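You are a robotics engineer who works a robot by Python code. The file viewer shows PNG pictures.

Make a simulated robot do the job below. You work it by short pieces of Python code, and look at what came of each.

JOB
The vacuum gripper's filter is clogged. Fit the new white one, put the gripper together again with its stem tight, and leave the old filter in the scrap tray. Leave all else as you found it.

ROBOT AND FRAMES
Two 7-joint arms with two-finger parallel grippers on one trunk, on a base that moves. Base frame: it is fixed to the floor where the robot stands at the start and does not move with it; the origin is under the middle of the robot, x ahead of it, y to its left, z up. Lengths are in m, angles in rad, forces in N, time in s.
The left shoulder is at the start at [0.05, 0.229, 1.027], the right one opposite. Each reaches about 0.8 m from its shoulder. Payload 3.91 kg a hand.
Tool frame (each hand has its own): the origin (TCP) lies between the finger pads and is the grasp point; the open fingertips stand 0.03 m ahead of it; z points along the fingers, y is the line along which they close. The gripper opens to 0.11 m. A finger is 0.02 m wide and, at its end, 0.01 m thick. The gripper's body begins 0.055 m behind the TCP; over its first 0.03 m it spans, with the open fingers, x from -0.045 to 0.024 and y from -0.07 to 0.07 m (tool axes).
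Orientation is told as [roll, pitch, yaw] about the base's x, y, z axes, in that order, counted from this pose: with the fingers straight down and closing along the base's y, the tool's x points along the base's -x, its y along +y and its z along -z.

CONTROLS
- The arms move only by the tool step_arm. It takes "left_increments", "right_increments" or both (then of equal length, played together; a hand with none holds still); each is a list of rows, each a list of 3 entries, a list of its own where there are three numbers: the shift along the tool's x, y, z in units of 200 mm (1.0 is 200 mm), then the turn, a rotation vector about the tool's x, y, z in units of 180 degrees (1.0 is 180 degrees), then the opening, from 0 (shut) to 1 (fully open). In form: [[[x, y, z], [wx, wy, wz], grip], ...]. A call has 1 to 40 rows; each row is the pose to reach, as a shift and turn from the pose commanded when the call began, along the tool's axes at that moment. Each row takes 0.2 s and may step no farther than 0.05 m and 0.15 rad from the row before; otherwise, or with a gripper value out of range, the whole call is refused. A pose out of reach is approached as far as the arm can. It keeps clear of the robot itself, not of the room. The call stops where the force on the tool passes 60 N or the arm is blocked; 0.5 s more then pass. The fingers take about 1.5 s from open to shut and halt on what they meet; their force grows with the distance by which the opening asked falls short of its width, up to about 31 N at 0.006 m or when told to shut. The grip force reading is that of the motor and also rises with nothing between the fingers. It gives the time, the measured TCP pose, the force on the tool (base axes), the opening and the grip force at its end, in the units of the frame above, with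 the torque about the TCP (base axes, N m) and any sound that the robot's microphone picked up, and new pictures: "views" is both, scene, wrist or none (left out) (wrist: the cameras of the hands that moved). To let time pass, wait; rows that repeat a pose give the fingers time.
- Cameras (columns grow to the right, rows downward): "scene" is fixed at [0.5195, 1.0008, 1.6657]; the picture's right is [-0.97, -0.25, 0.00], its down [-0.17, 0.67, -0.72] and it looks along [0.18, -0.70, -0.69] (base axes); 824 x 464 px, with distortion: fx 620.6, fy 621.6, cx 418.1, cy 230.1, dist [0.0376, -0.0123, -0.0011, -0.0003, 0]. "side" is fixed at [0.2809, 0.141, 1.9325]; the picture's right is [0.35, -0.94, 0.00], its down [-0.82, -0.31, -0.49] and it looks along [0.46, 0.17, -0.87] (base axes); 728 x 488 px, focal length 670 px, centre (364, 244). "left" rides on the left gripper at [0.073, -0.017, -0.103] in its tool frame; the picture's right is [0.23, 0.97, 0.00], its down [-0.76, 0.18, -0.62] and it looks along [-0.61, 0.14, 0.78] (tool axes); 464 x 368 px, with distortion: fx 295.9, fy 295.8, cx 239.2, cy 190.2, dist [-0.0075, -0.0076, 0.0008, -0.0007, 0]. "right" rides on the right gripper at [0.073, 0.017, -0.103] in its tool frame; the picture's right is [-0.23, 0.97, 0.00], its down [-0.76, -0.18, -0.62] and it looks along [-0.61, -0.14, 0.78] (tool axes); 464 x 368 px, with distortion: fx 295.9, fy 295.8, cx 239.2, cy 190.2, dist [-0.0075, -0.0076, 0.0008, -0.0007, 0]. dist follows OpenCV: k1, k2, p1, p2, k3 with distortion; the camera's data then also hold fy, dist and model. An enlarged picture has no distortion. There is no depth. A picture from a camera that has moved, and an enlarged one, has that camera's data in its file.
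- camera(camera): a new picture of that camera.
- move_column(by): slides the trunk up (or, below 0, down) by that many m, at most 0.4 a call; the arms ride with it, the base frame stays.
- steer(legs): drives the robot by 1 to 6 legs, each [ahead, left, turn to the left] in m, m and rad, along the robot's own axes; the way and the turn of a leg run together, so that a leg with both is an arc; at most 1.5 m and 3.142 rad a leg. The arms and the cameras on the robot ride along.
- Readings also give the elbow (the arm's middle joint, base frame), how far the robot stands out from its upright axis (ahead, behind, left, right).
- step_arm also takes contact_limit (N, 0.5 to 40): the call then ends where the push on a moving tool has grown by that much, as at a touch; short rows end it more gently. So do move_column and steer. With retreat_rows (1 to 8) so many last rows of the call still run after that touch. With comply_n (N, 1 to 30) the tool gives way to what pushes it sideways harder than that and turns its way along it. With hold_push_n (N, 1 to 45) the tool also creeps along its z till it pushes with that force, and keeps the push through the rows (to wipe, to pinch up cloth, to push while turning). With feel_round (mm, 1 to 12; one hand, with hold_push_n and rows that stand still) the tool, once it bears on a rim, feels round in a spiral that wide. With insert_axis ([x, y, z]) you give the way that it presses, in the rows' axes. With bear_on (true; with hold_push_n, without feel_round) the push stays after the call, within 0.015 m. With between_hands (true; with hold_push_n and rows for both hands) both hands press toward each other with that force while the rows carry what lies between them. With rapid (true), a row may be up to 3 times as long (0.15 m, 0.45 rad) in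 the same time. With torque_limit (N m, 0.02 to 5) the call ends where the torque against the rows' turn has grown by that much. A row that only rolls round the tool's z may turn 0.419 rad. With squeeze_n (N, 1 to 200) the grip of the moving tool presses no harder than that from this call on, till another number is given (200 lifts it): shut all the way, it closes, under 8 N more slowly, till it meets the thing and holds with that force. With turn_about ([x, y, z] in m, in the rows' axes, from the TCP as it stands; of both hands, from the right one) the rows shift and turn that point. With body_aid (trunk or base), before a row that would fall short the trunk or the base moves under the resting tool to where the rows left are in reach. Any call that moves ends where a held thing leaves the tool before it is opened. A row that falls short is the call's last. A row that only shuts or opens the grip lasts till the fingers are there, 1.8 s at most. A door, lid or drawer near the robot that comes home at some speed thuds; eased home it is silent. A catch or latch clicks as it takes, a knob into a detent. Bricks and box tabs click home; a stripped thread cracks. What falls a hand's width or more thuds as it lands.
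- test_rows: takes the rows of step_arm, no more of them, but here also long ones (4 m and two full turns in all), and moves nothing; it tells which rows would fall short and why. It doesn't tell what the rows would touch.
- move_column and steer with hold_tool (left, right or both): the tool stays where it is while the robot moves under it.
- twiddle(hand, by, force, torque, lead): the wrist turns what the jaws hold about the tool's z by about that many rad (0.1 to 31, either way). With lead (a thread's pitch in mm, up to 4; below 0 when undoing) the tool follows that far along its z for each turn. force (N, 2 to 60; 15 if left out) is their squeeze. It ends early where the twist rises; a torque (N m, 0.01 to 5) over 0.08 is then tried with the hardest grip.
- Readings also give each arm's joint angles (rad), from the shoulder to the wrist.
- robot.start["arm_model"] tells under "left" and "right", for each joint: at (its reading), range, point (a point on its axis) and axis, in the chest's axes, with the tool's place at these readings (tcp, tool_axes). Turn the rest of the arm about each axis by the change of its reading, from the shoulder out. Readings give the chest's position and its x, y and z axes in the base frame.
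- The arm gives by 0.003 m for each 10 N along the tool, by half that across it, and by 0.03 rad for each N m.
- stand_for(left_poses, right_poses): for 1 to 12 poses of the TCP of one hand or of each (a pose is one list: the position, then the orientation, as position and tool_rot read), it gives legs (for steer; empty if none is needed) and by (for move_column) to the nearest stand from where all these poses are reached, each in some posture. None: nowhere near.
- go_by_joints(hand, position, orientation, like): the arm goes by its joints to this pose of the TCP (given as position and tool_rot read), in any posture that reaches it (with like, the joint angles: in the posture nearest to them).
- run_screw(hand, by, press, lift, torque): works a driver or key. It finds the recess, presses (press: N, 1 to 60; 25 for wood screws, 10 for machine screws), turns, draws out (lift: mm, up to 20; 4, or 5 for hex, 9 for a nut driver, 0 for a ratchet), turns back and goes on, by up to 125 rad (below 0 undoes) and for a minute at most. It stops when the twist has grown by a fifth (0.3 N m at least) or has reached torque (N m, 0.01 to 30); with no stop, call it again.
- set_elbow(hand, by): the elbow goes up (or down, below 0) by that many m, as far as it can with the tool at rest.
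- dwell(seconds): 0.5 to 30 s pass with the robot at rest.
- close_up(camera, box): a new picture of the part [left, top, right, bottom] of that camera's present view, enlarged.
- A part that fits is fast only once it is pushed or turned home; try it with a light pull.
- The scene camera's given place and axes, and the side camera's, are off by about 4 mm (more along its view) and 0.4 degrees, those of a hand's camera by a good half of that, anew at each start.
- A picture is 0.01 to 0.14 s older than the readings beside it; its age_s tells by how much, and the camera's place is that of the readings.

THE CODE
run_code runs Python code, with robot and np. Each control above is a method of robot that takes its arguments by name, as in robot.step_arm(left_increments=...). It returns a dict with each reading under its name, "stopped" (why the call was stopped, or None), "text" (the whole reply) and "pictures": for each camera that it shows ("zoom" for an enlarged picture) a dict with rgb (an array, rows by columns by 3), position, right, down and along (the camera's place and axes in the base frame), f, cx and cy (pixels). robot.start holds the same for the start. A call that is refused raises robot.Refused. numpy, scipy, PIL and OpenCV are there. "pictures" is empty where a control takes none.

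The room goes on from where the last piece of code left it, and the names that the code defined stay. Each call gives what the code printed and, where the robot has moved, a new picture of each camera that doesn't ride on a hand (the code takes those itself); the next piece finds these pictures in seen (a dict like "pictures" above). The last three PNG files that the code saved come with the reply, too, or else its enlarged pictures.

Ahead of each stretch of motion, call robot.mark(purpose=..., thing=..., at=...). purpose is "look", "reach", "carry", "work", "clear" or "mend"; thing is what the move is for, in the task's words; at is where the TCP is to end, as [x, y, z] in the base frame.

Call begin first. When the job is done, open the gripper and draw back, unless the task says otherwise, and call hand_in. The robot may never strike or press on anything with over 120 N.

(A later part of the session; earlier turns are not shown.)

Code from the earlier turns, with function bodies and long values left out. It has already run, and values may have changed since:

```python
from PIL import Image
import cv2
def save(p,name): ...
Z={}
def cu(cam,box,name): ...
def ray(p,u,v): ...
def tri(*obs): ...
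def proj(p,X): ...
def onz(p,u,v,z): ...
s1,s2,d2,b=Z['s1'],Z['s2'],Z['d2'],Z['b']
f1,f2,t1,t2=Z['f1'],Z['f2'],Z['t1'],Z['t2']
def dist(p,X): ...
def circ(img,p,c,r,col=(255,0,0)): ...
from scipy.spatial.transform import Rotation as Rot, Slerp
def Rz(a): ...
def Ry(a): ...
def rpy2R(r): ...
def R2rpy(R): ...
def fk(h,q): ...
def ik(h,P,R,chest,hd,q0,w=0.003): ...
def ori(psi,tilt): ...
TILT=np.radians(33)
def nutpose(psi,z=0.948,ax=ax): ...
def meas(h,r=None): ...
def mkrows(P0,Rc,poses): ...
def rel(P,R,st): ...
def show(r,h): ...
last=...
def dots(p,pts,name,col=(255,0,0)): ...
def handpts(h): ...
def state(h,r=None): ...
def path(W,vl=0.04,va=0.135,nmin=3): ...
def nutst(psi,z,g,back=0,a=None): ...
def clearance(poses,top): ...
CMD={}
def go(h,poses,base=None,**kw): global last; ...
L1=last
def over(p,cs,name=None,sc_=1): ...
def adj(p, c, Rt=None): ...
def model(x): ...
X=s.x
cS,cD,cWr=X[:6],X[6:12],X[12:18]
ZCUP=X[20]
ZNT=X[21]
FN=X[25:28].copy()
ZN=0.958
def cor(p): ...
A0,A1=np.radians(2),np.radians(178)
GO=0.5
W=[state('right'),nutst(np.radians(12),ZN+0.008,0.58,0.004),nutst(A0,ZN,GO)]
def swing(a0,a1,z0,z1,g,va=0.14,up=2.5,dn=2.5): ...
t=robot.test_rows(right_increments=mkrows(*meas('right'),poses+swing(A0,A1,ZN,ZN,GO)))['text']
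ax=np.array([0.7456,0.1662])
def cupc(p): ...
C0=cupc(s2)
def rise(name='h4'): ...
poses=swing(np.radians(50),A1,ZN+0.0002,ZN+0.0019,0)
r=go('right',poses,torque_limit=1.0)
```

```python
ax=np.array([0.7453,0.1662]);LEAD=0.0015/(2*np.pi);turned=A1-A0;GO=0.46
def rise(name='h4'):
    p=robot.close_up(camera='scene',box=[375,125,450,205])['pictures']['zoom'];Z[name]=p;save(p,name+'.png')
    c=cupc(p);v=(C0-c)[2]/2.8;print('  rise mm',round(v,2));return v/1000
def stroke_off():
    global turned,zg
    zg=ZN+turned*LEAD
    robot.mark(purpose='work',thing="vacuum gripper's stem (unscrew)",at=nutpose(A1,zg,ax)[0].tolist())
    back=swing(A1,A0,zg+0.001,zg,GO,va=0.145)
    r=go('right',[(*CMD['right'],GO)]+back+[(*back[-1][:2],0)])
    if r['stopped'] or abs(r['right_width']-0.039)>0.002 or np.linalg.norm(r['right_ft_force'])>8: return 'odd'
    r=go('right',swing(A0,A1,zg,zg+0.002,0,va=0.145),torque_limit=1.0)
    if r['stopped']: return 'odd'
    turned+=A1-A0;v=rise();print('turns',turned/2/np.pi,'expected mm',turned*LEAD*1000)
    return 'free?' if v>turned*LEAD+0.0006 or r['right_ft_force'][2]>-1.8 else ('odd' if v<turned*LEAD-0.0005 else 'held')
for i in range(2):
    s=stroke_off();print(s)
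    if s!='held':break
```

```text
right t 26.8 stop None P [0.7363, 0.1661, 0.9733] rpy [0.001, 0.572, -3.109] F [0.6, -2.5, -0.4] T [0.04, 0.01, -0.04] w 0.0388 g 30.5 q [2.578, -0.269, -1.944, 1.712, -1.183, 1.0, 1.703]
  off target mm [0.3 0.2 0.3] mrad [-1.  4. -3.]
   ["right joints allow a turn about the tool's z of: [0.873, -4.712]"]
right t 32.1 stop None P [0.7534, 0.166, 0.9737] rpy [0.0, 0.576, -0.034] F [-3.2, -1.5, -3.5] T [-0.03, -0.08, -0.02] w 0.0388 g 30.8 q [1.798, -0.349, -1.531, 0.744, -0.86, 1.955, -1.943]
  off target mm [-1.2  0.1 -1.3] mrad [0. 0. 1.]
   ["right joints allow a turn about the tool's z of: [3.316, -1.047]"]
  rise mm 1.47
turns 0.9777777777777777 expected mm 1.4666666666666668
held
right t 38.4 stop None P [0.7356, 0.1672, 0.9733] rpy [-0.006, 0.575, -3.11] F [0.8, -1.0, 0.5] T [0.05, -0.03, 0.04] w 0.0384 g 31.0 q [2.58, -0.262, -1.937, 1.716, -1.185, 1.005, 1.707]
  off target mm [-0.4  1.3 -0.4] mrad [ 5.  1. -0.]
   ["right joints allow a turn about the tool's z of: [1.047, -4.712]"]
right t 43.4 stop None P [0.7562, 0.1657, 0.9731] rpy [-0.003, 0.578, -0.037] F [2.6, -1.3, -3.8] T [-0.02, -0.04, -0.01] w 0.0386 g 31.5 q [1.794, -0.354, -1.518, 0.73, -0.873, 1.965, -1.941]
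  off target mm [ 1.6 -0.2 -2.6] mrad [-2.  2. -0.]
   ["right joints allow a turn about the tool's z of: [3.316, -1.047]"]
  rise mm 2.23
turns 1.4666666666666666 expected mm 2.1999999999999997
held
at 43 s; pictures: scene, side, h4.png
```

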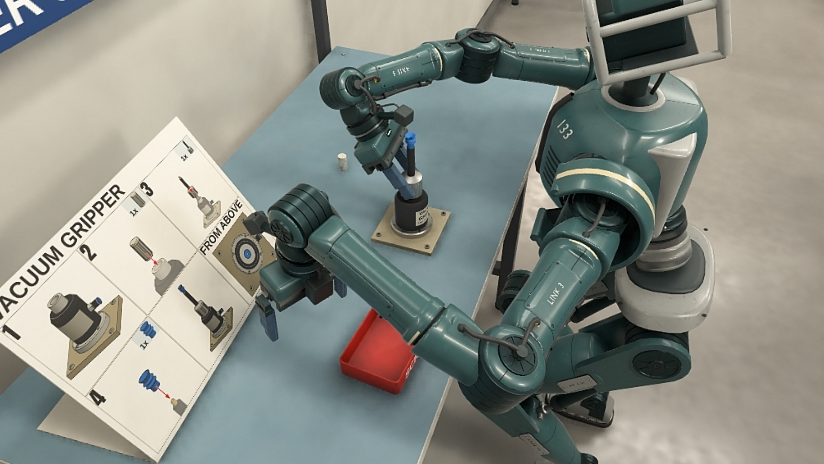

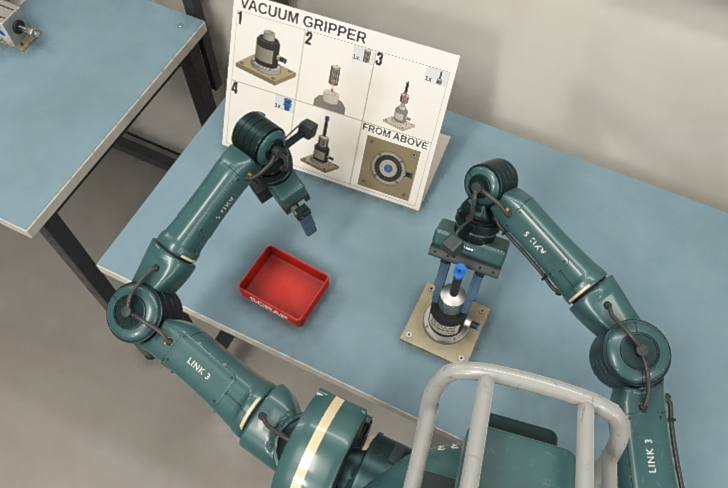

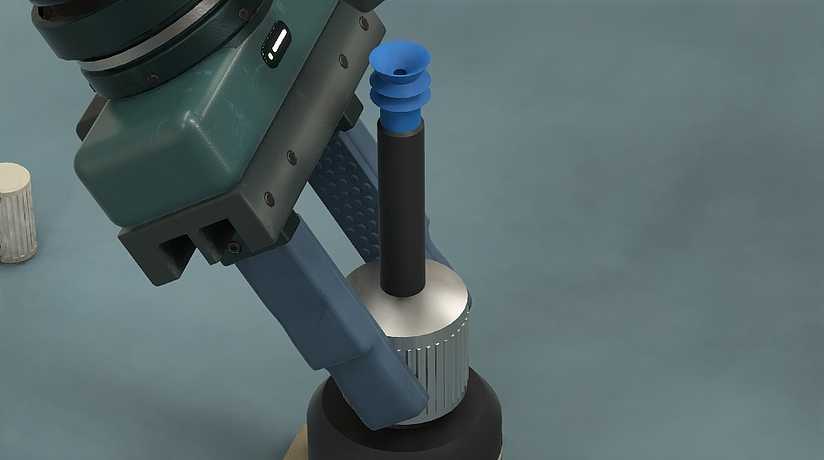

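```python
def tool_cam(p,h,r,c):
    # camera in the tool frame, from the given mount and my fitted correction
    P,R=meas(h,r);q=dict(p);q['position']=R.T@(np.array(p['position'])-P)
    for k in('right','down','along'):q[k]=R.T@np.array(p[k])
    return adj(q,c)
TC={'right':tool_cam(Z['r1'],'right',L1,cWr)}
print({k:v for k,v in TC['right'].items() if k!='rgb'})
def hole(p):
    im=p['rgb'].astype(float);m=((im[...,1]<75)&(im[...,2]>im[...,0]+15)).astype(np.uint8);m[:,200:]=0;m[205:]=0;m[:100]=0
    n,lab,stt,cen=cv2.connectedComponentsWithStats(m);k=1+np.argmax(stt[1:,4])
    bl=(im[...,2]-im[...,0]>70);bl[:,240:]=0;ys=np.where(bl.sum(1)>3)[0];xs=np.where(bl.sum(0)>3)[0]
    return cen[k].round(1),stt[k,4],ys.min(),ys.max(),xs.min()
Z['g2']=robot.camera(camera='right')['pictures']['right']
for k in('r5','g0','g1','g2'):print(k,hole(Z[k]))
Image.fromarray(np.hstack([Z['g1']['rgb'],Z['g2']['rgb']])).save('w.png')
```

```text
{'position': array([ 0.0737,  0.0176, -0.103 ]), 'right': array([-0.2282,  0.9736, -0.0027]), 'down': array([-0.7602, -0.1799, -0.6243]), 'along': array([-0.6083, -0.1404,  0.7811]), 'f': 295.9, 'cx': 239.2, 'cy': 190.2, 'fy': 295.8, 'dist': array([-0.0075, -0.0076,  0.0008, -0.0007,  0.    ]), 'model': 'radial', 'age_s': 0.032}
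r5 (array([157.3, 153.9]), np.int32(493), np.int64(82), np.int64(221), np.int64(79))
g0 (array([151. , 156.3]), np.int32(514), np.int64(85), np.int64(223), np.int64(72))
g1 (array([150.7, 154.6]), np.int32(496), np.int64(84), np.int64(222), np.int64(72))
g2 (array([149.4, 145.3]), np.int32(495), np.int64(75), np.int64(211), np.int64(72))
at 43 s; pictures: w.png
```

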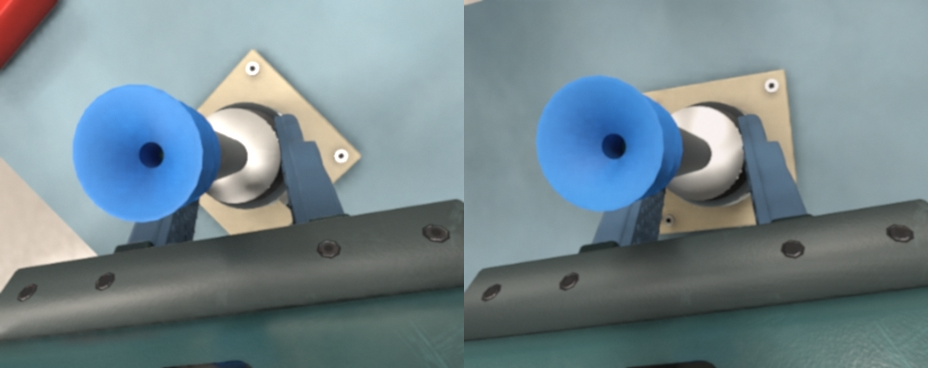

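```python
CMD['right']=(CMD['right'][0]+[0.0010,0,-0.0007],Rot.from_rotvec([-0.003,0.002,0]).as_matrix()@CMD['right'][1])
ax=np.array([0.7454,0.1661])
for i in range(2):
    s=stroke_off();Z['g2']=robot.camera(camera='right')['pictures']['right'];hh=hole(Z['g2']);print(s,hh)
    if s!='held' or abs(hh[0][1]-155)>9:break
```

```text
right t 50.2 stop None P [0.7347, 0.1663, 0.9755] rpy [-0.008, 0.574, -3.113] F [0.5, -3.1, 0.7] T [0.0, 0.0, 0.03] w 0.0388 g 31.2 q [2.58, -0.258, -1.932, 1.716, -1.183, 1.007, 1.705]
  off target mm [-1.4  0.5  1. ] mrad [ 7.  2. -2.]
   ["right joints allow a turn about the tool's z of: [0.873, -4.712]"]
right t 55.1 stop None P [0.7552, 0.1659, 0.9754] rpy [0.0, 0.576, -0.043] F [3.9, 1.4, -2.0] T [-0.45, -0.09, -0.07] w 0.0386 g 30.9 q [1.791, -0.347, -1.503, 0.742, -0.883, 1.963, -1.929]
  off target mm [ 0.5  0.1 -1.1] mrad [ 0.  0. -8.]
   ["right joints allow a turn about the tool's z of: [3.491, -1.047]"]
  rise mm 3.06
turns 1.9555555555555555 expected mm 2.9333333333333336
held (array([152.3, 146.1]), np.int32(463), np.int64(77), np.int64(212), np.int64(76))
right t 61.8 stop None P [0.7356, 0.167, 0.9754] rpy [-0.004, 0.577, -3.116] F [0.7, -3.7, 0.2] T [0.06, 0.01, 0.02] w 0.0388 g 31.3 q [2.581, -0.262, -1.934, 1.717, -1.187, 1.007, 1.714]
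  off target mm [-0.5  1.2  0.2] mrad [ 3. -1. -7.]
   ["right joints allow a turn about the tool's z of: [0.873, -4.712]"]
right t 66.8 stop None P [0.7542, 0.1665, 0.9767] rpy [0.0, 0.576, -0.038] F [3.4, 0.5, -1.9] T [-0.36, 0.01, -0.06] w 0.0388 g 30.8 q [1.794, -0.349, -1.51, 0.737, -0.876, 1.963, -1.934]
  off target mm [-0.5  0.7 -0.5] mrad [ 0.  0. -3.]
   ["right joints allow a turn about the tool's z of: [3.316, -1.047]"]
  rise mm 3.81
turns 2.4444444444444446 expected mm 3.6666666666666665
held (array([149.7, 142.8]), np.int32(508), np.int64(72), np.int64(209), np.int64(72))
at 67 s; pictures: scene, side, h4.png
```

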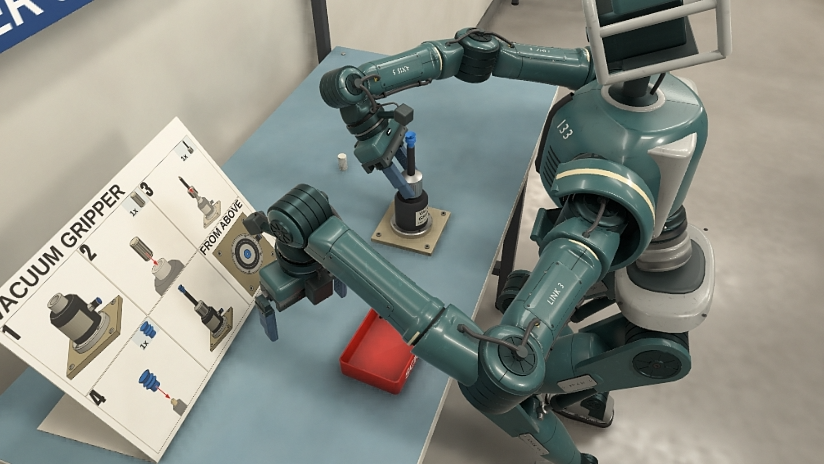

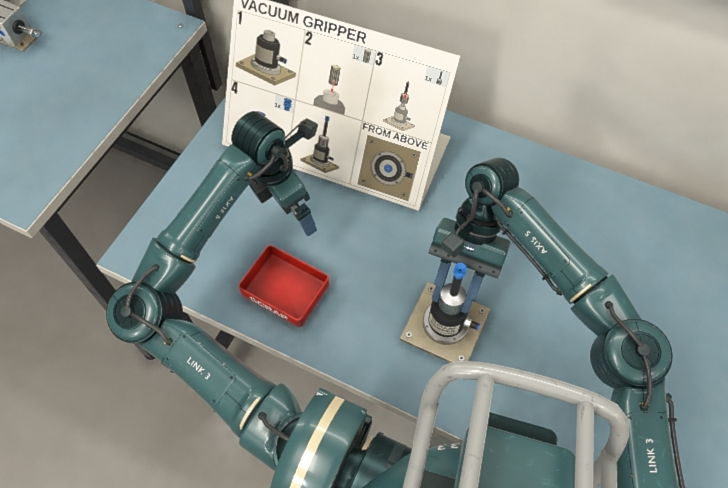

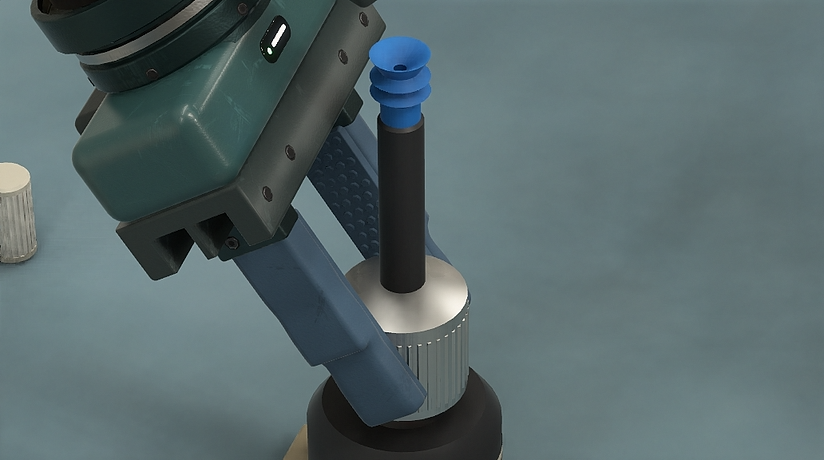

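```python
CMD['right']=(CMD['right'][0]+[-0.0010,0.0002,0],Rot.from_rotvec([0.009,0.0,-0.004]).as_matrix()@CMD['right'][1])
acur=A1;A1=np.radians(170)
def wh():
    Z['g2']=robot.camera(camera='right')['pictures']['right'];hh=hole(Z['g2']);print('  cup in hand camera',hh[0],[int(v) for v in hh[1:]]);return hh[0]
def stroke_off():
    global turned,zg,acur
    zg=ZN+turned*LEAD
    robot.mark(purpose='work',thing="vacuum gripper's stem (unscrew)",at=nutpose(A1,zg,ax)[0].tolist())
    back=swing(acur,A0,zg+0.001,zg,GO,va=0.145)
    r=go('right',[(*CMD['right'],GO)]+back+[(*back[-1][:2],0)]);acur=A0;wh()
    if r['stopped'] or abs(r['right_width']-0.039)>0.002 or np.linalg.norm(r['right_ft_force'])>8: return 'odd'
    r=go('right',swing(A0,A1,zg,zg+0.0022,0,va=0.145),torque_limit=1.0);acur=A1;wh()
    if r['stopped']: return 'odd'
    turned+=A1-A0;v=rise();print('turns',turned/2/np.pi,'expected mm',turned*LEAD*1000)
    return 'free?' if v>turned*LEAD+0.0007 else ('odd' if v<turned*LEAD-0.0005 else 'held')
print(stroke_off())
```

```text
right t 73.8 stop None P [0.7353, 0.1668, 0.9772] rpy [0.012, 0.573, -3.101] F [0.3, -0.7, 0.1] T [0.01, 0.01, -0.04] w 0.0391 g 30.7 q [2.578, -0.264, -1.932, 1.703, -1.178, 1.025, 1.688]
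  off target mm [-0.8  1.   1.3] mrad [-10.   3.  -1.]
   ["right joints allow a turn about the tool's z of: [0.873, -4.712]"]
  cup in hand camera [157.9 152.4] [502, 83, 218, 82]
right t 78.7 stop None P [0.7549, 0.1659, 0.977] rpy [0.0, 0.577, -0.177] F [-1.7, -0.4, -3.2] T [0.25, -0.06, 0.03] w 0.0391 g 30.8 q [1.754, -0.283, -1.438, 0.841, -0.918, 1.901, -1.758]
  off target mm [ 0.4  1.4 -1.1] mrad [ 0.  1. -2.]
   ["right joints allow a turn about the tool's z of: [4.363, -1.222]"]
  cup in hand camera [153.6 151.9] [454, 83, 218, 77]
  rise mm 4.33
turns 2.911111111111111 expected mm 4.366666666666666
held
at 79 s; pictures: scene, side, h4.png
```

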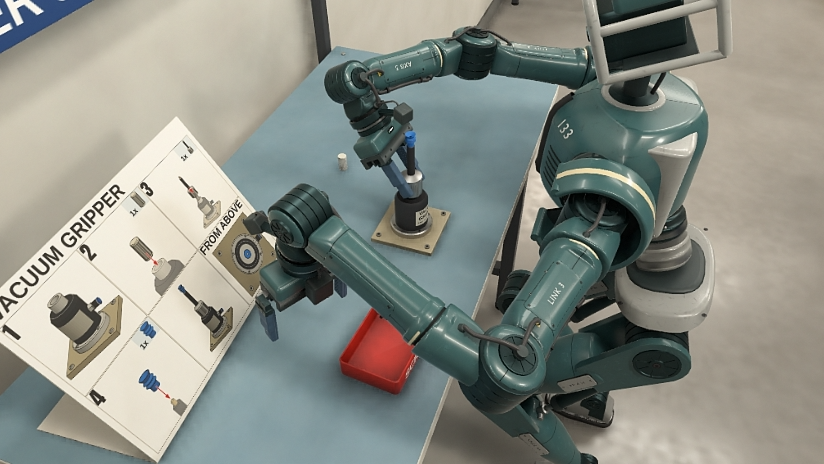

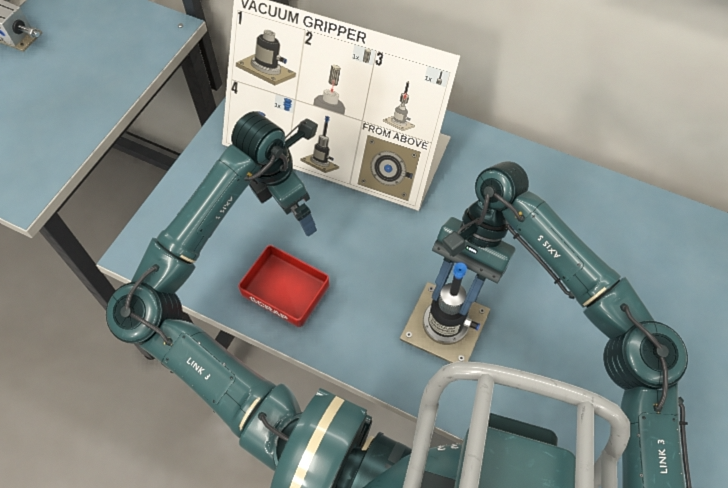

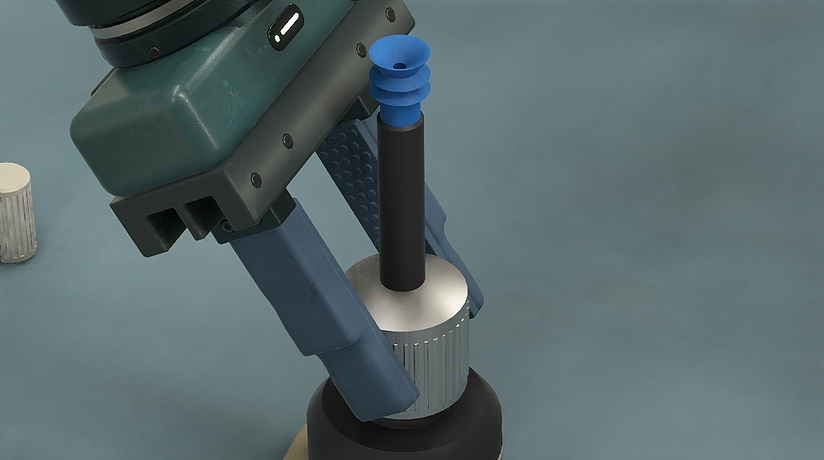

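```python
CMD['right']=(CMD['right'][0]+[0,0.0002,0],Rot.from_rotvec([-0.005,0.001,0]).as_matrix()@CMD['right'][1])
print(stroke_off())
```

```text
right t 84.6 stop None P [0.7369, 0.1651, 0.977] rpy [0.0, 0.58, -3.105] F [0.0, -1.5, 0.4] T [-0.03, 0.04, -0.01] w 0.0393 g 31.5 q [2.574, -0.257, -1.93, 1.712, -1.194, 1.018, 1.702]
  off target mm [ 0.8 -0.7  0.4] mrad [ 0. -4.  2.]
   ["right joints allow a turn about the tool's z of: [0.873, -4.712]"]
  cup in hand camera [151.1 151.9] [499, 81, 218, 73]
right t 89.3 stop None P [0.7554, 0.1656, 0.9793] rpy [0.001, 0.58, -0.174] F [0.1, -0.5, -1.3] T [-0.03, 0.01, 0.0] w 0.039 g 31.1 q [1.761, -0.286, -1.442, 0.833, -0.906, 1.904, -1.763]
  off target mm [0.9 1.1 0.5] mrad [ 2.  4. -0.]
   ["right joints allow a turn about the tool's z of: [4.363, -1.222]"]
  cup in hand camera [153.3 155.7] [472, 87, 224, 75]
  rise mm 6.62
turns 3.3777777777777773 expected mm 5.066666666666666
free?
at 89 s; pictures: scene, side, h4.png
```

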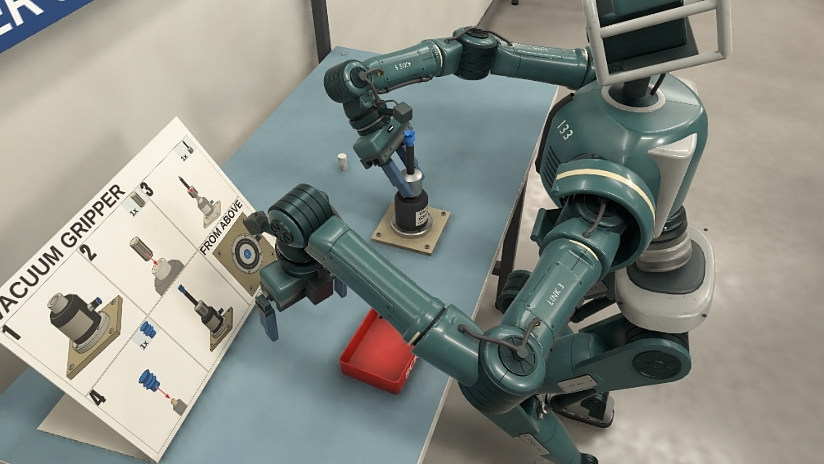

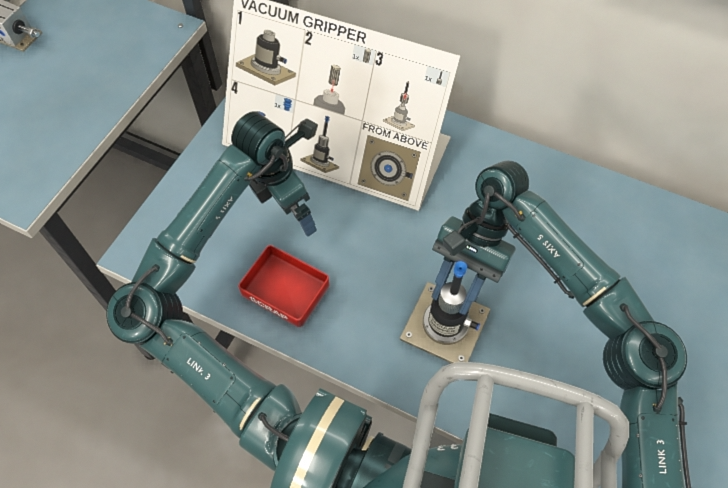

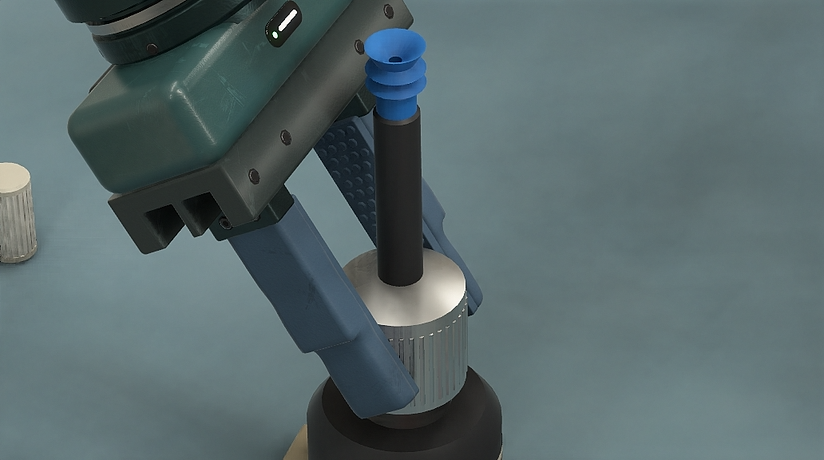

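```python
Z['free_scene']=Z['h4'];Z['free_wrist']=Z['g2'];LFREE=last;ZF=zg+0.0022;print(ZF)
W=[nutst(A1,ZF,0),nutst(A1,ZF+0.012,0,a=ax-[0.0005,0]),nutst(np.radians(160),ZF+0.045,0,a=ax-[0.0005,0])]
poses=path(W,vl=0.007)
t=robot.test_rows(right_increments=mkrows(*CMD['right'],poses))['text'];print(t)
if t.startswith('every'):
    robot.mark(purpose='carry',thing="vacuum gripper's stem (lift off)",at=poses[-1][0].tolist())
    r=go('right',poses,contact_limit=8);SR=W[-1];wh()
    p=cu('scene',[375,145,450,225],'n1');p=cu('side',[415,262,500,344],'n2')
```

```text
0.9645666666666666
every row is in reach
right t 91.7 stop None P [0.7539, 0.1648, 1.0236] rpy [-0.003, 0.575, -0.346] F [-1.6, -0.4, -1.1] T [0.0, -0.02, 0.01] w 0.039 g 30.7 q [1.874, -0.23, -1.468, 0.869, -0.771, 1.843, -1.597]
  off target mm [ 0.3  1.9 -0.2] mrad [-3. -0.  5.]
   ["right joints allow a turn about the tool's z of: [4.363, -1.396]"]
  cup in hand camera [153.2 155.7] [465, 86, 224, 75]
n1 5.77 times; it has an f, cx and cy of its own (460, 824, 3)
n2 5.95 times; it has an f, cx and cy of its own (488, 728, 3)
at 92 s; pictures: scene, side, n1.png, n2.png
```

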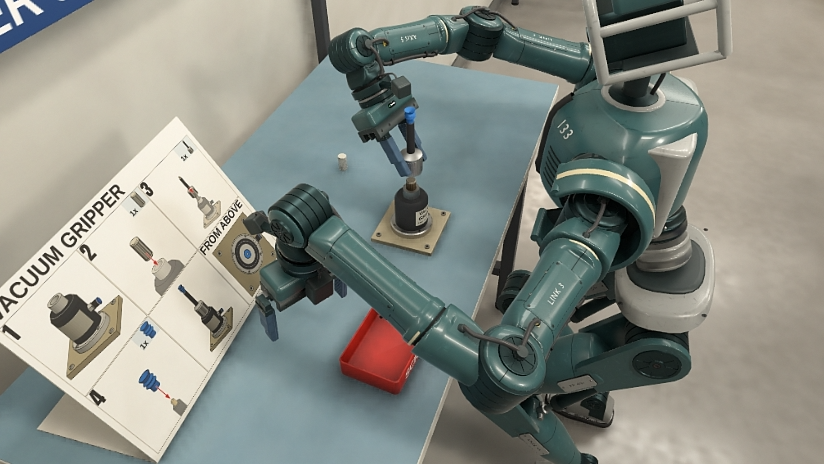

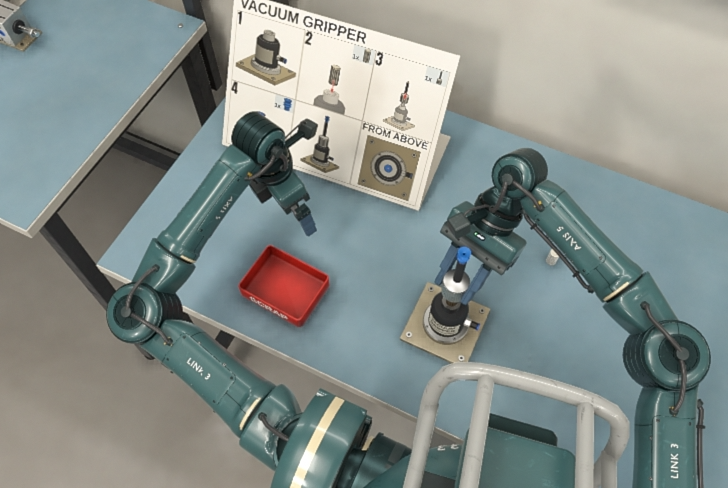

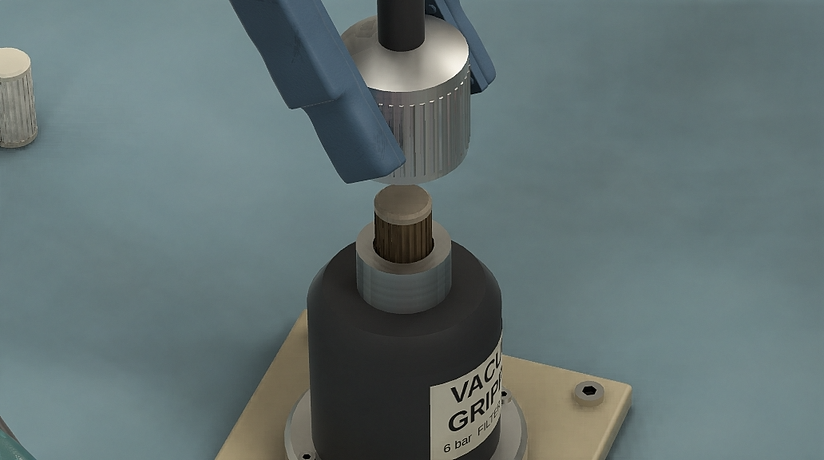

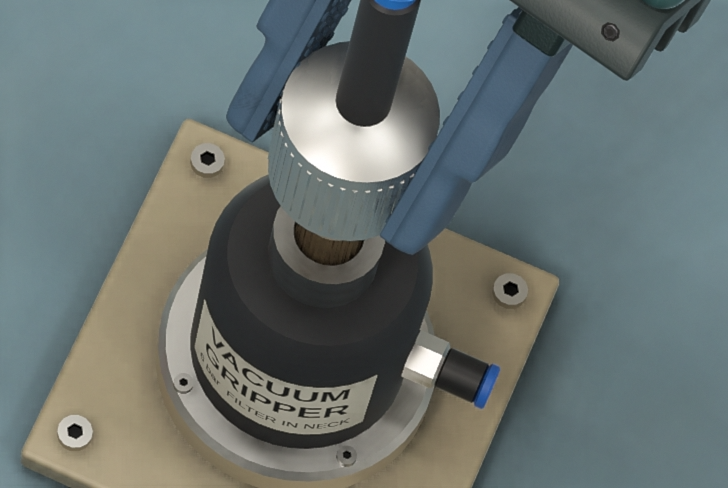

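```python
def zon(p,u,v,a):
    o,d=ray(p,u,v);t=((np.array(a)-o[:2])@d[:2])/(d[:2]@d[:2]);return o+t*d
print('old top',zon(cor(Z['n1']),403,201,ax),'neck',zon(cor(Z['n1']),404,245,ax),'nut top was',zon(cor(s2),403,303,ax),'neck side',zon(cor(Z['n2']),328.5,233,ax))
def resample(poses,n,front=False):
    return ([poses[0]]*0+poses+[poses[-1]]*(n-len(poses)))
PS=-0.8
WR=[SR,np.r_[0.745,0.04,1.03,np.radians(145),TILT,0],np.r_[0.71,-0.11,1.02,np.radians(130),TILT,0]]
pr=path(WR,vl=0.036)
sl=state('left')
WL=[sl,np.r_[0.79,0.33,1.025,-0.72,0.07,0.65],np.r_[ax[0],ax[1],1.022,PS,0,0.36]]
pl=path(WL,vl=0.032);print(len(pr),len(pl))
n=max(len(pr),len(pl));pr=resample(pr,n);pl=resample(pl,n)
CMD['left']=meas('left')
def go2(pl,pr,**kw):
    global last
    a=dict(left_increments=mkrows(*(CMD.get('left') or meas('left')),pl),right_increments=mkrows(*(CMD.get('right') or meas('right')),pr))
    t=robot.test_rows(**a)['text'];print(t)
    if not t.startswith('every'):return None
    last=robot.step_arm(**a,**kw)
    for h,ps in(('left',pl),('right',pr)):
        CMD[h]=(np.array(ps[-1][0]),ps[-1][1]) if last['stopped'] is None else None
        show(last,h);P,R=meas(h);print('  off target mm',((P-ps[-1][0])*1000).round(1),'mrad',(Rot.from_matrix(R@ps[-1][1].T).as_rotvec()*1000).round(0))
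    return last
robot.mark(purpose='reach',thing='old filter',at=pl[-1][0].tolist())
r=go2(pl,pr,views='wrist')
if r:
    SR=WR[-1];SL=WL[-1];Z['l1']=r['pictures']['left'];LL1=last
    over(Z['l1'],[([*ax,0.970],0.009),([*ax,0.952],0.015)]+[(x,0.0004) for x in handpts('left')[1:5]],'l1.png',2)
    p=cu('left',[170,70,310,190],'l2')
```

```text
old top [0.7459 0.1662 0.9674] neck [0.7457 0.1662 0.9497] nut top was [0.7458 0.1662 0.9725] neck side [0.7454 0.1667 0.9508]
10 13
every row is in reach
left t 94.7 stop None P [0.7445, 0.1645, 1.0239] rpy [0.004, -0.001, 2.343] F [-0.8, -0.3, -0.5] T [0.01, 0.0, -0.03] w 0.0411 g 0.1 q [2.014, 0.728, -1.459, 1.95, -1.098, 1.808, 0.586]
  off target mm [-0.9 -1.6  1.9] mrad [-2.  4.  1.]
right t 94.7 stop None P [0.7111, -0.1089, 1.022] rpy [0.002, 0.576, -0.866] F [0.0, 0.1, -1.4] T [0.01, 0.01, 0.02] w 0.039 g 30.7 q [1.88, 0.824, -1.466, 1.813, -0.721, 1.656, -1.218]
  off target mm [1.1 1.1 2. ] mrad [ 1. -1.  6.]
l2 3.10 times; it has an f, cx and cy of its own (374, 464, 3)
at 95 s; pictures: scene, side, l1.png, l2.png
```

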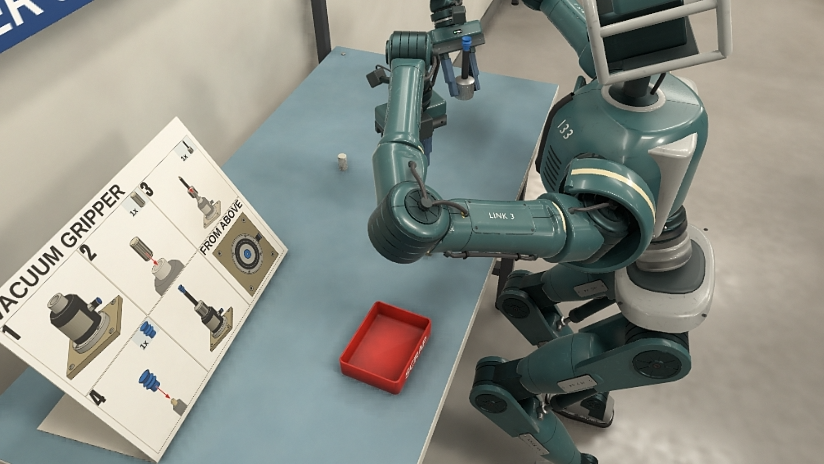

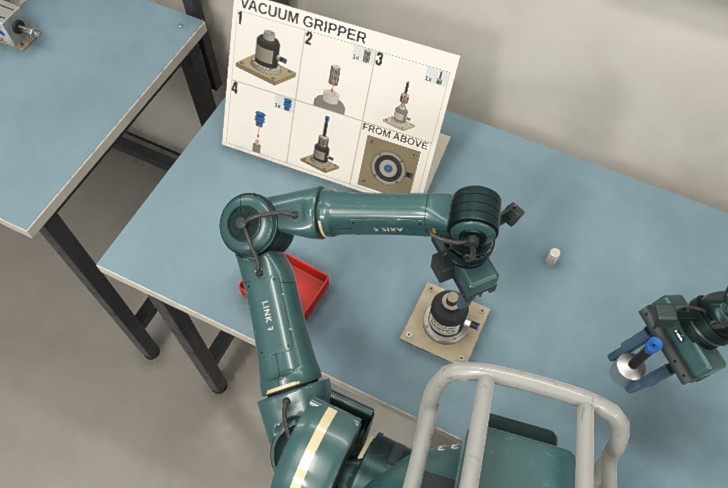

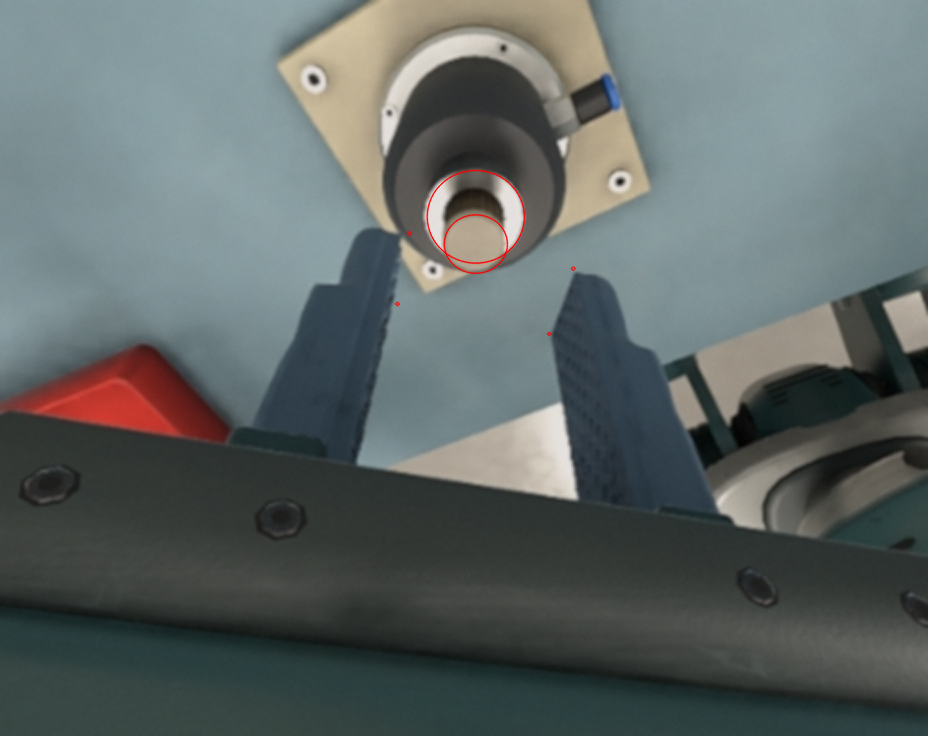

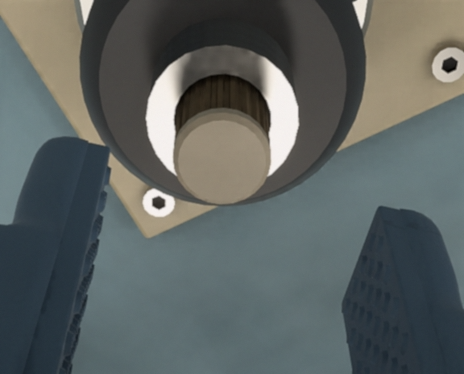

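```python
print('old top by left cam',onz(Z['l2'],222,160,0.967),'neck',onz(Z['l2'],222.5,118,0.950))
CMD['left']=None
ZG=0.9835
WL=[state('left'),np.r_[ax[0],ax[1],ZG+0.02,PS,0,0.33],np.r_[ax[0],ax[1],ZG,PS,0,0.28]]
poses=path(WL,vl=0.014)
robot.mark(purpose='reach',thing='old filter',at=poses[-1][0].tolist())
r=go('left',poses);LL2=last
BOX=[185,95,300,190]
p=cu('left',BOX,'l3');over(p,[([*ax,0.967],0.009),([*ax,0.950],0.015)]+[(x,0.0002) for x in handpts('left')[1:5]],'l3.png',2)
```

```text
old top by left cam [0.7448 0.1668 0.967 ] neck [0.7456 0.1662 0.95  ]
left t 96.1 stop None P [0.7461, 0.1675, 0.9823] rpy [-0.003, -0.002, 2.338] F [0.4, -0.9, -1.2] T [0.03, 0.0, -0.02] w 0.0305 g 0.1 q [1.96, 0.752, -1.517, 2.021, -1.173, 1.731, 0.586]
  off target mm [ 0.7  1.4 -1.2] mrad [ 4. -1. -4.]
   ["left joints allow a turn about the tool's z of: [3.665, -2.967]"]
l3 3.92 times; it has an f, cx and cy of its own (374, 464, 3)
at 96 s; pictures: scene, side, l3.png
```

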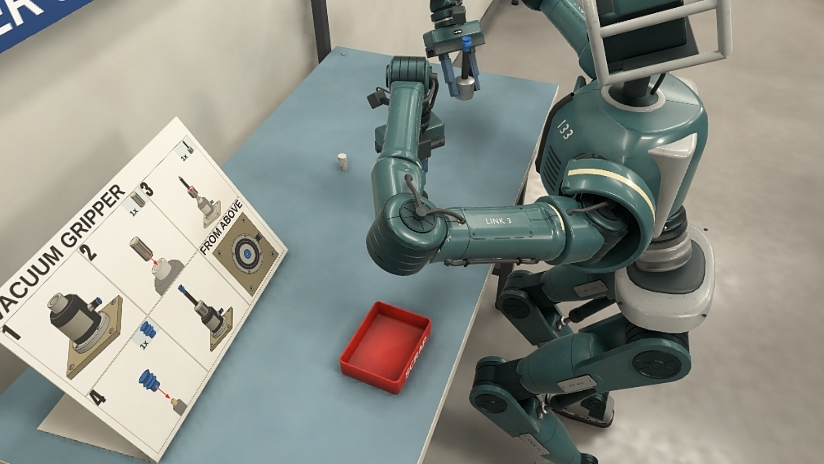

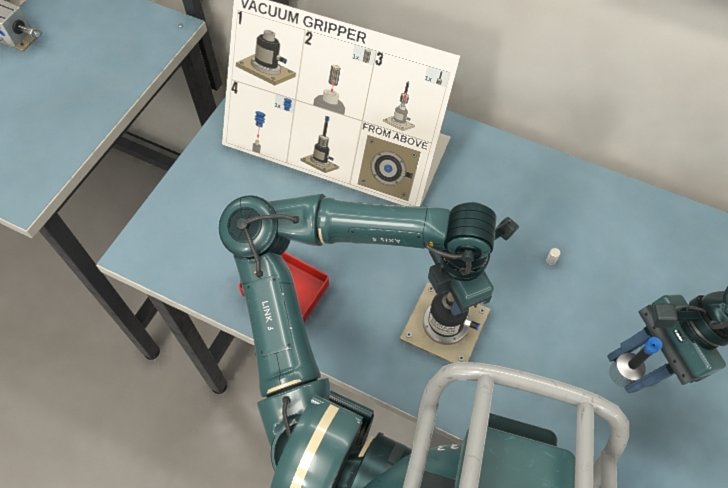

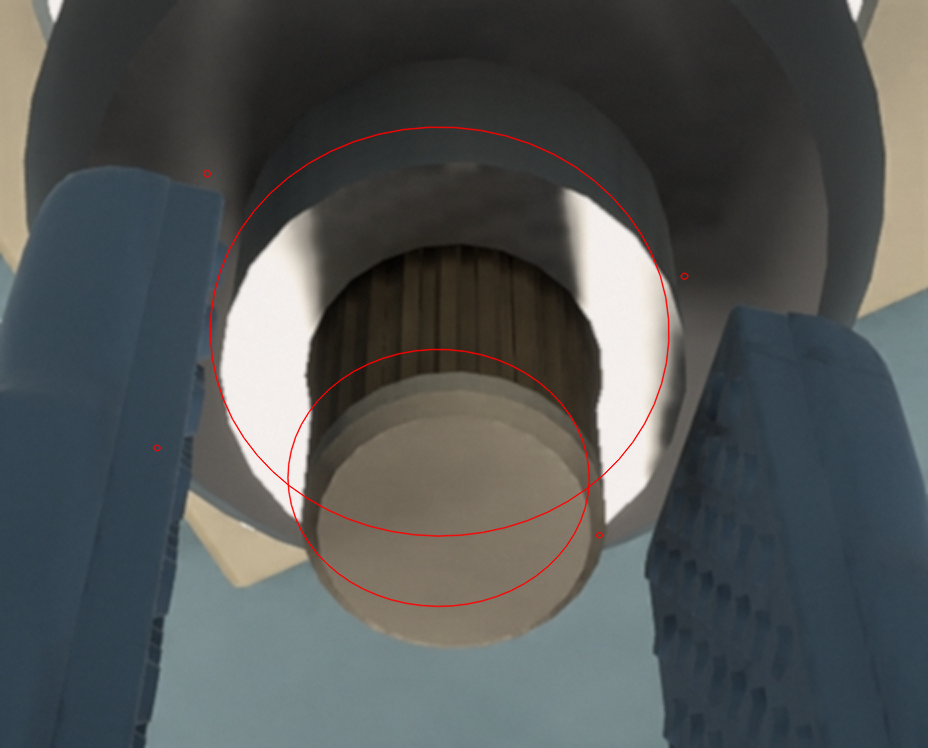

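```python
Rg=ori(PS,0);PG=np.r_[ax,ZG]+Rg@[-0.0004,0.0005,0]
r=go('left',[(PG,Rg,0)]*1,squeeze_n=14)
if last['left_grip_force']<10 or last['left_width']>0.0195: r=go('left',[(PG,Rg,0)])
LL3=last;p=cu('left',BOX,'l4')
if 0.014<last['left_width']<0.0195:
    poses=path([np.r_[PG,PS,0,0],np.r_[PG+[0,0,0.024],PS,0,0]],vl=0.005)
    robot.mark(purpose='work',thing='old filter (pull out)',at=poses[-1][0].tolist())
    r=go('left',poses,contact_limit=20);LL4=last;p=cu('left',BOX,'l5')
    Image.fromarray(np.hstack([Z['l4']['rgb'],Z['l5']['rgb']])).save('w.png')
    p=cu('side',[415,262,500,344],'n3')
```

```text
left t 97.5 stop None P [0.7459, 0.168, 0.9823] rpy [-0.001, -0.002, 2.338] F [0.0, 0.3, -1.3] T [0.03, -0.05, 0.01] w 0.0172 g 12.1 q [1.96, 0.756, -1.517, 2.023, -1.173, 1.733, 0.585]
  off target mm [ 1.1  2.  -1.2] mrad [ 2.  1. -4.]
   ["left joints allow a turn about the tool's z of: [3.665, -2.967]"]
l4 3.92 times; it has an f, cx and cy of its own (374, 464, 3)
left t 99.2 stop None P [0.7461, 0.1666, 1.0056] rpy [-0.001, -0.002, 2.338] F [-0.3, 0.3, 0.3] T [-0.03, -0.01, 0.0] w 0.0171 g 12.0 q [1.995, 0.742, -1.485, 1.981, -1.129, 1.778, 0.578]
  off target mm [ 1.3  0.6 -1.9] mrad [ 2.  1. -4.]
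   ["left joints allow a turn about the tool's z of: [3.665, -2.967]"]
l5 3.92 times; it has an f, cx and cy of its own (374, 464, 3)
n3 5.95 times; it has an f, cx and cy of its own (488, 728, 3)
at 99 s; pictures: scene, side, l5.png, w.png, n3.png
```

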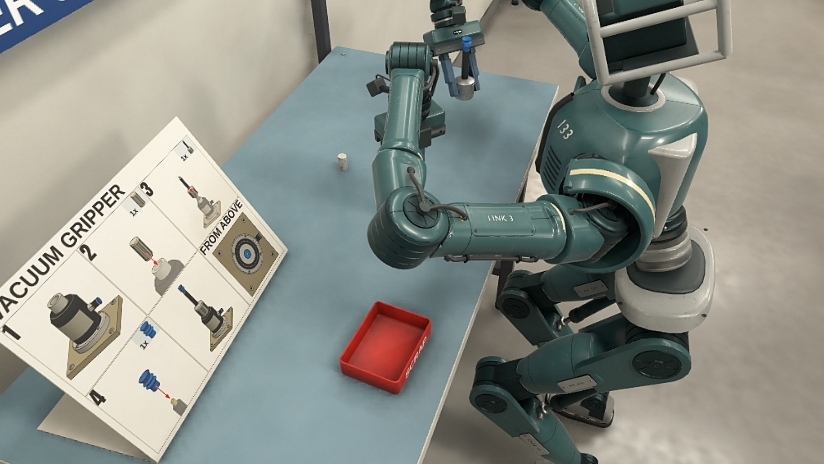

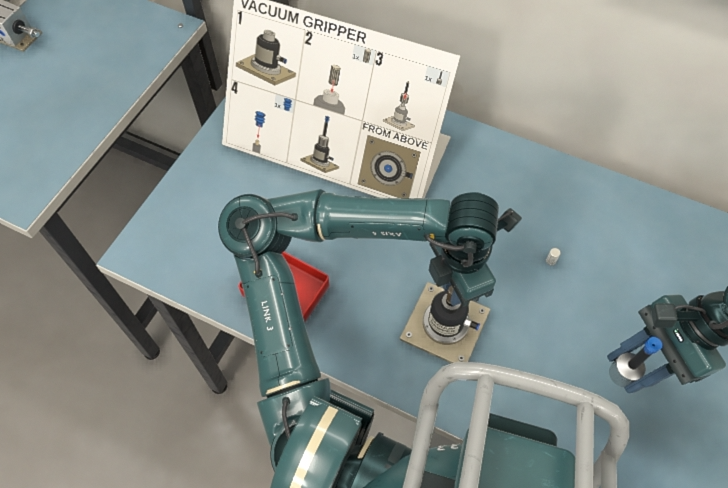

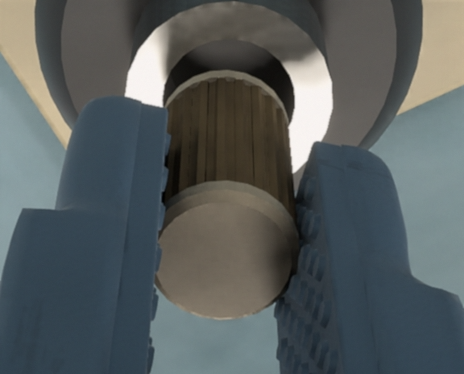

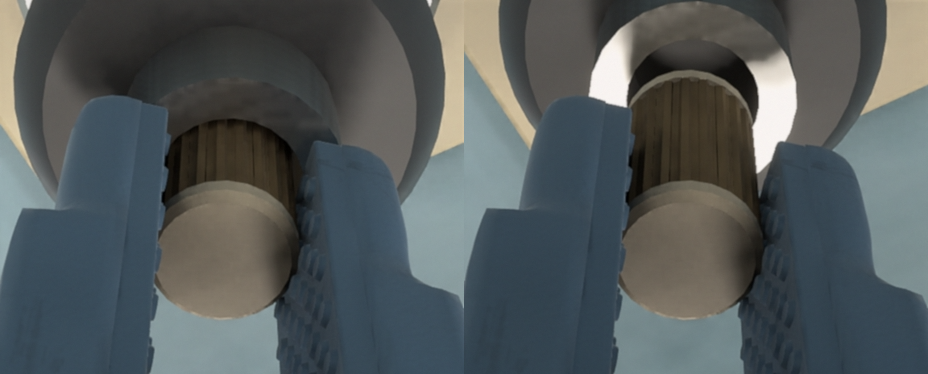

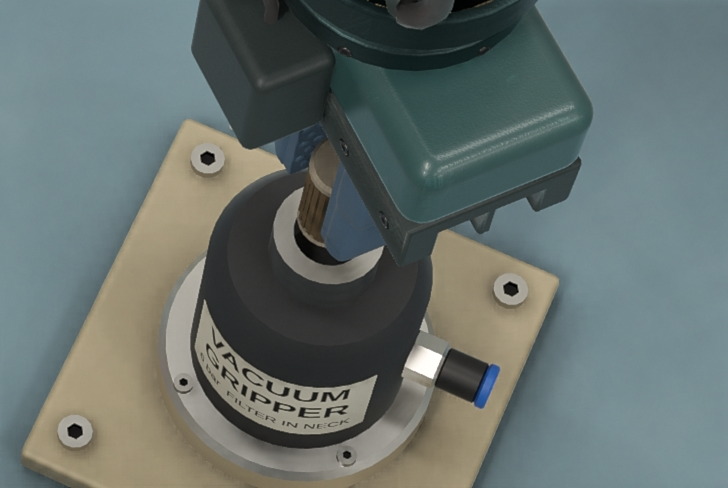

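```python
TR=np.array([tri((cor(t1),*a),(cor(t2),*c))[0] for a,c in [((289,47),(227,277)),((581,199),(381,42)),((436,419),(600,117)),((134,248),(463,375))]]);print(TR,TR.mean(0))
print('new filter',tri((cor(f1),368,199),(cor(f2),408,191)),tri((cor(f1),329,276),(cor(f2),419,304)))
tc=TR.mean(0)[:2]+[0.008,-0.018]
W=[np.r_[PG+[0,0,0.024],PS,0,0],np.r_[0.742,0.25,1.015,PS,0,0],np.r_[tc[0],tc[1]-0.01,0.965,PS,0,0],np.r_[tc,0.909,PS,0,0]]
poses=path(W,vl=0.035)
more=[(np.r_[tc,0.895],Rg,0),(np.r_[tc,0.96],Rg,0),(np.r_[0.85,0.24,1.0],Rg,0),(np.r_[FN[:2],0.94],Rg,0),(np.r_[FN[:2],0.895],Rg,0),(np.r_[FN[:2],0.94],Rg,0),(np.r_[0.85,0.09,1.01],Rg,0),(PG+[0,0,.024],Rg,0)]
t=robot.test_rows(left_increments=mkrows(*CMD['left'],poses+more))['text'];print(len(poses),t)
if t.startswith('every'):
    robot.mark(purpose='carry',thing='old filter (to the scrap tray)',at=[*tc.tolist(),0.9])
    r=go('left',poses)
    if r['stopped'] is None:
        r=go('left',[(np.r_[tc,z],Rg,0) for z in np.arange(0.907,0.892,-0.0015)],contact_limit=2.5,views='wrist')
        save(r['pictures']['left'],'w.png')
        p=cu('scene',[325,290,445,405],'t3')
```

```text
[[0.7678 0.5057 0.8855]
 [0.7468 0.3821 0.8853]
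 [0.6513 0.3972 0.8848]
 [0.6726 0.5235 0.8849]] [0.7096 0.4521 0.8851]
new filter (array([0.9341, 0.023 , 0.8821]), [0.0, 0.0]) (array([0.9342, 0.0228, 0.8494]), [0.0003, 0.0003])
12 every row is in reach
left t 102.0 stop None P [0.7181, 0.4362, 0.9083] rpy [-0.003, -0.002, 2.338] F [-0.2, 0.2, 0.7] T [0.03, -0.05, 0.01] w 0.0171 g 11.9 q [1.794, 1.627, -1.529, 2.128, -1.442, 1.803, -0.206]
  off target mm [ 0.5  2.1 -0.7] mrad [ 4. -1. -4.]
   ["left joints allow a turn about the tool's z of: [2.793, -3.142]"]
left t 103.8 stop stopped in row 6 (left hand): the force on the tool changed by as much as was asked; the commanded pose now lies on the row's line, as far along as the tool got P [0.7195, 0.4364, 0.9016] rpy [-0.001, -0.002, 2.338] F [-0.2, 0.9, 0.1] T [0.0, -0.04, -0.01] w 0.0171 g 11.8 q [1.778, 1.627, -1.538, 2.131, -1.454, 1.78, -0.206]
  off target mm [1.9 2.3 9.6] mrad [ 2.  1. -4.]
   ["left joints allow a turn about the tool's z of: [2.793, -3.142]", "stopped in row 6 (left hand): the force on the tool changed by as much as was asked; the commanded pose now lies on the row's line, as far along as the tool got"]
t3 4.02 times; it has an f, cx and cy of its own (460, 824, 3)
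at 104 s; pictures: scene, side, w.png, t3.png
```

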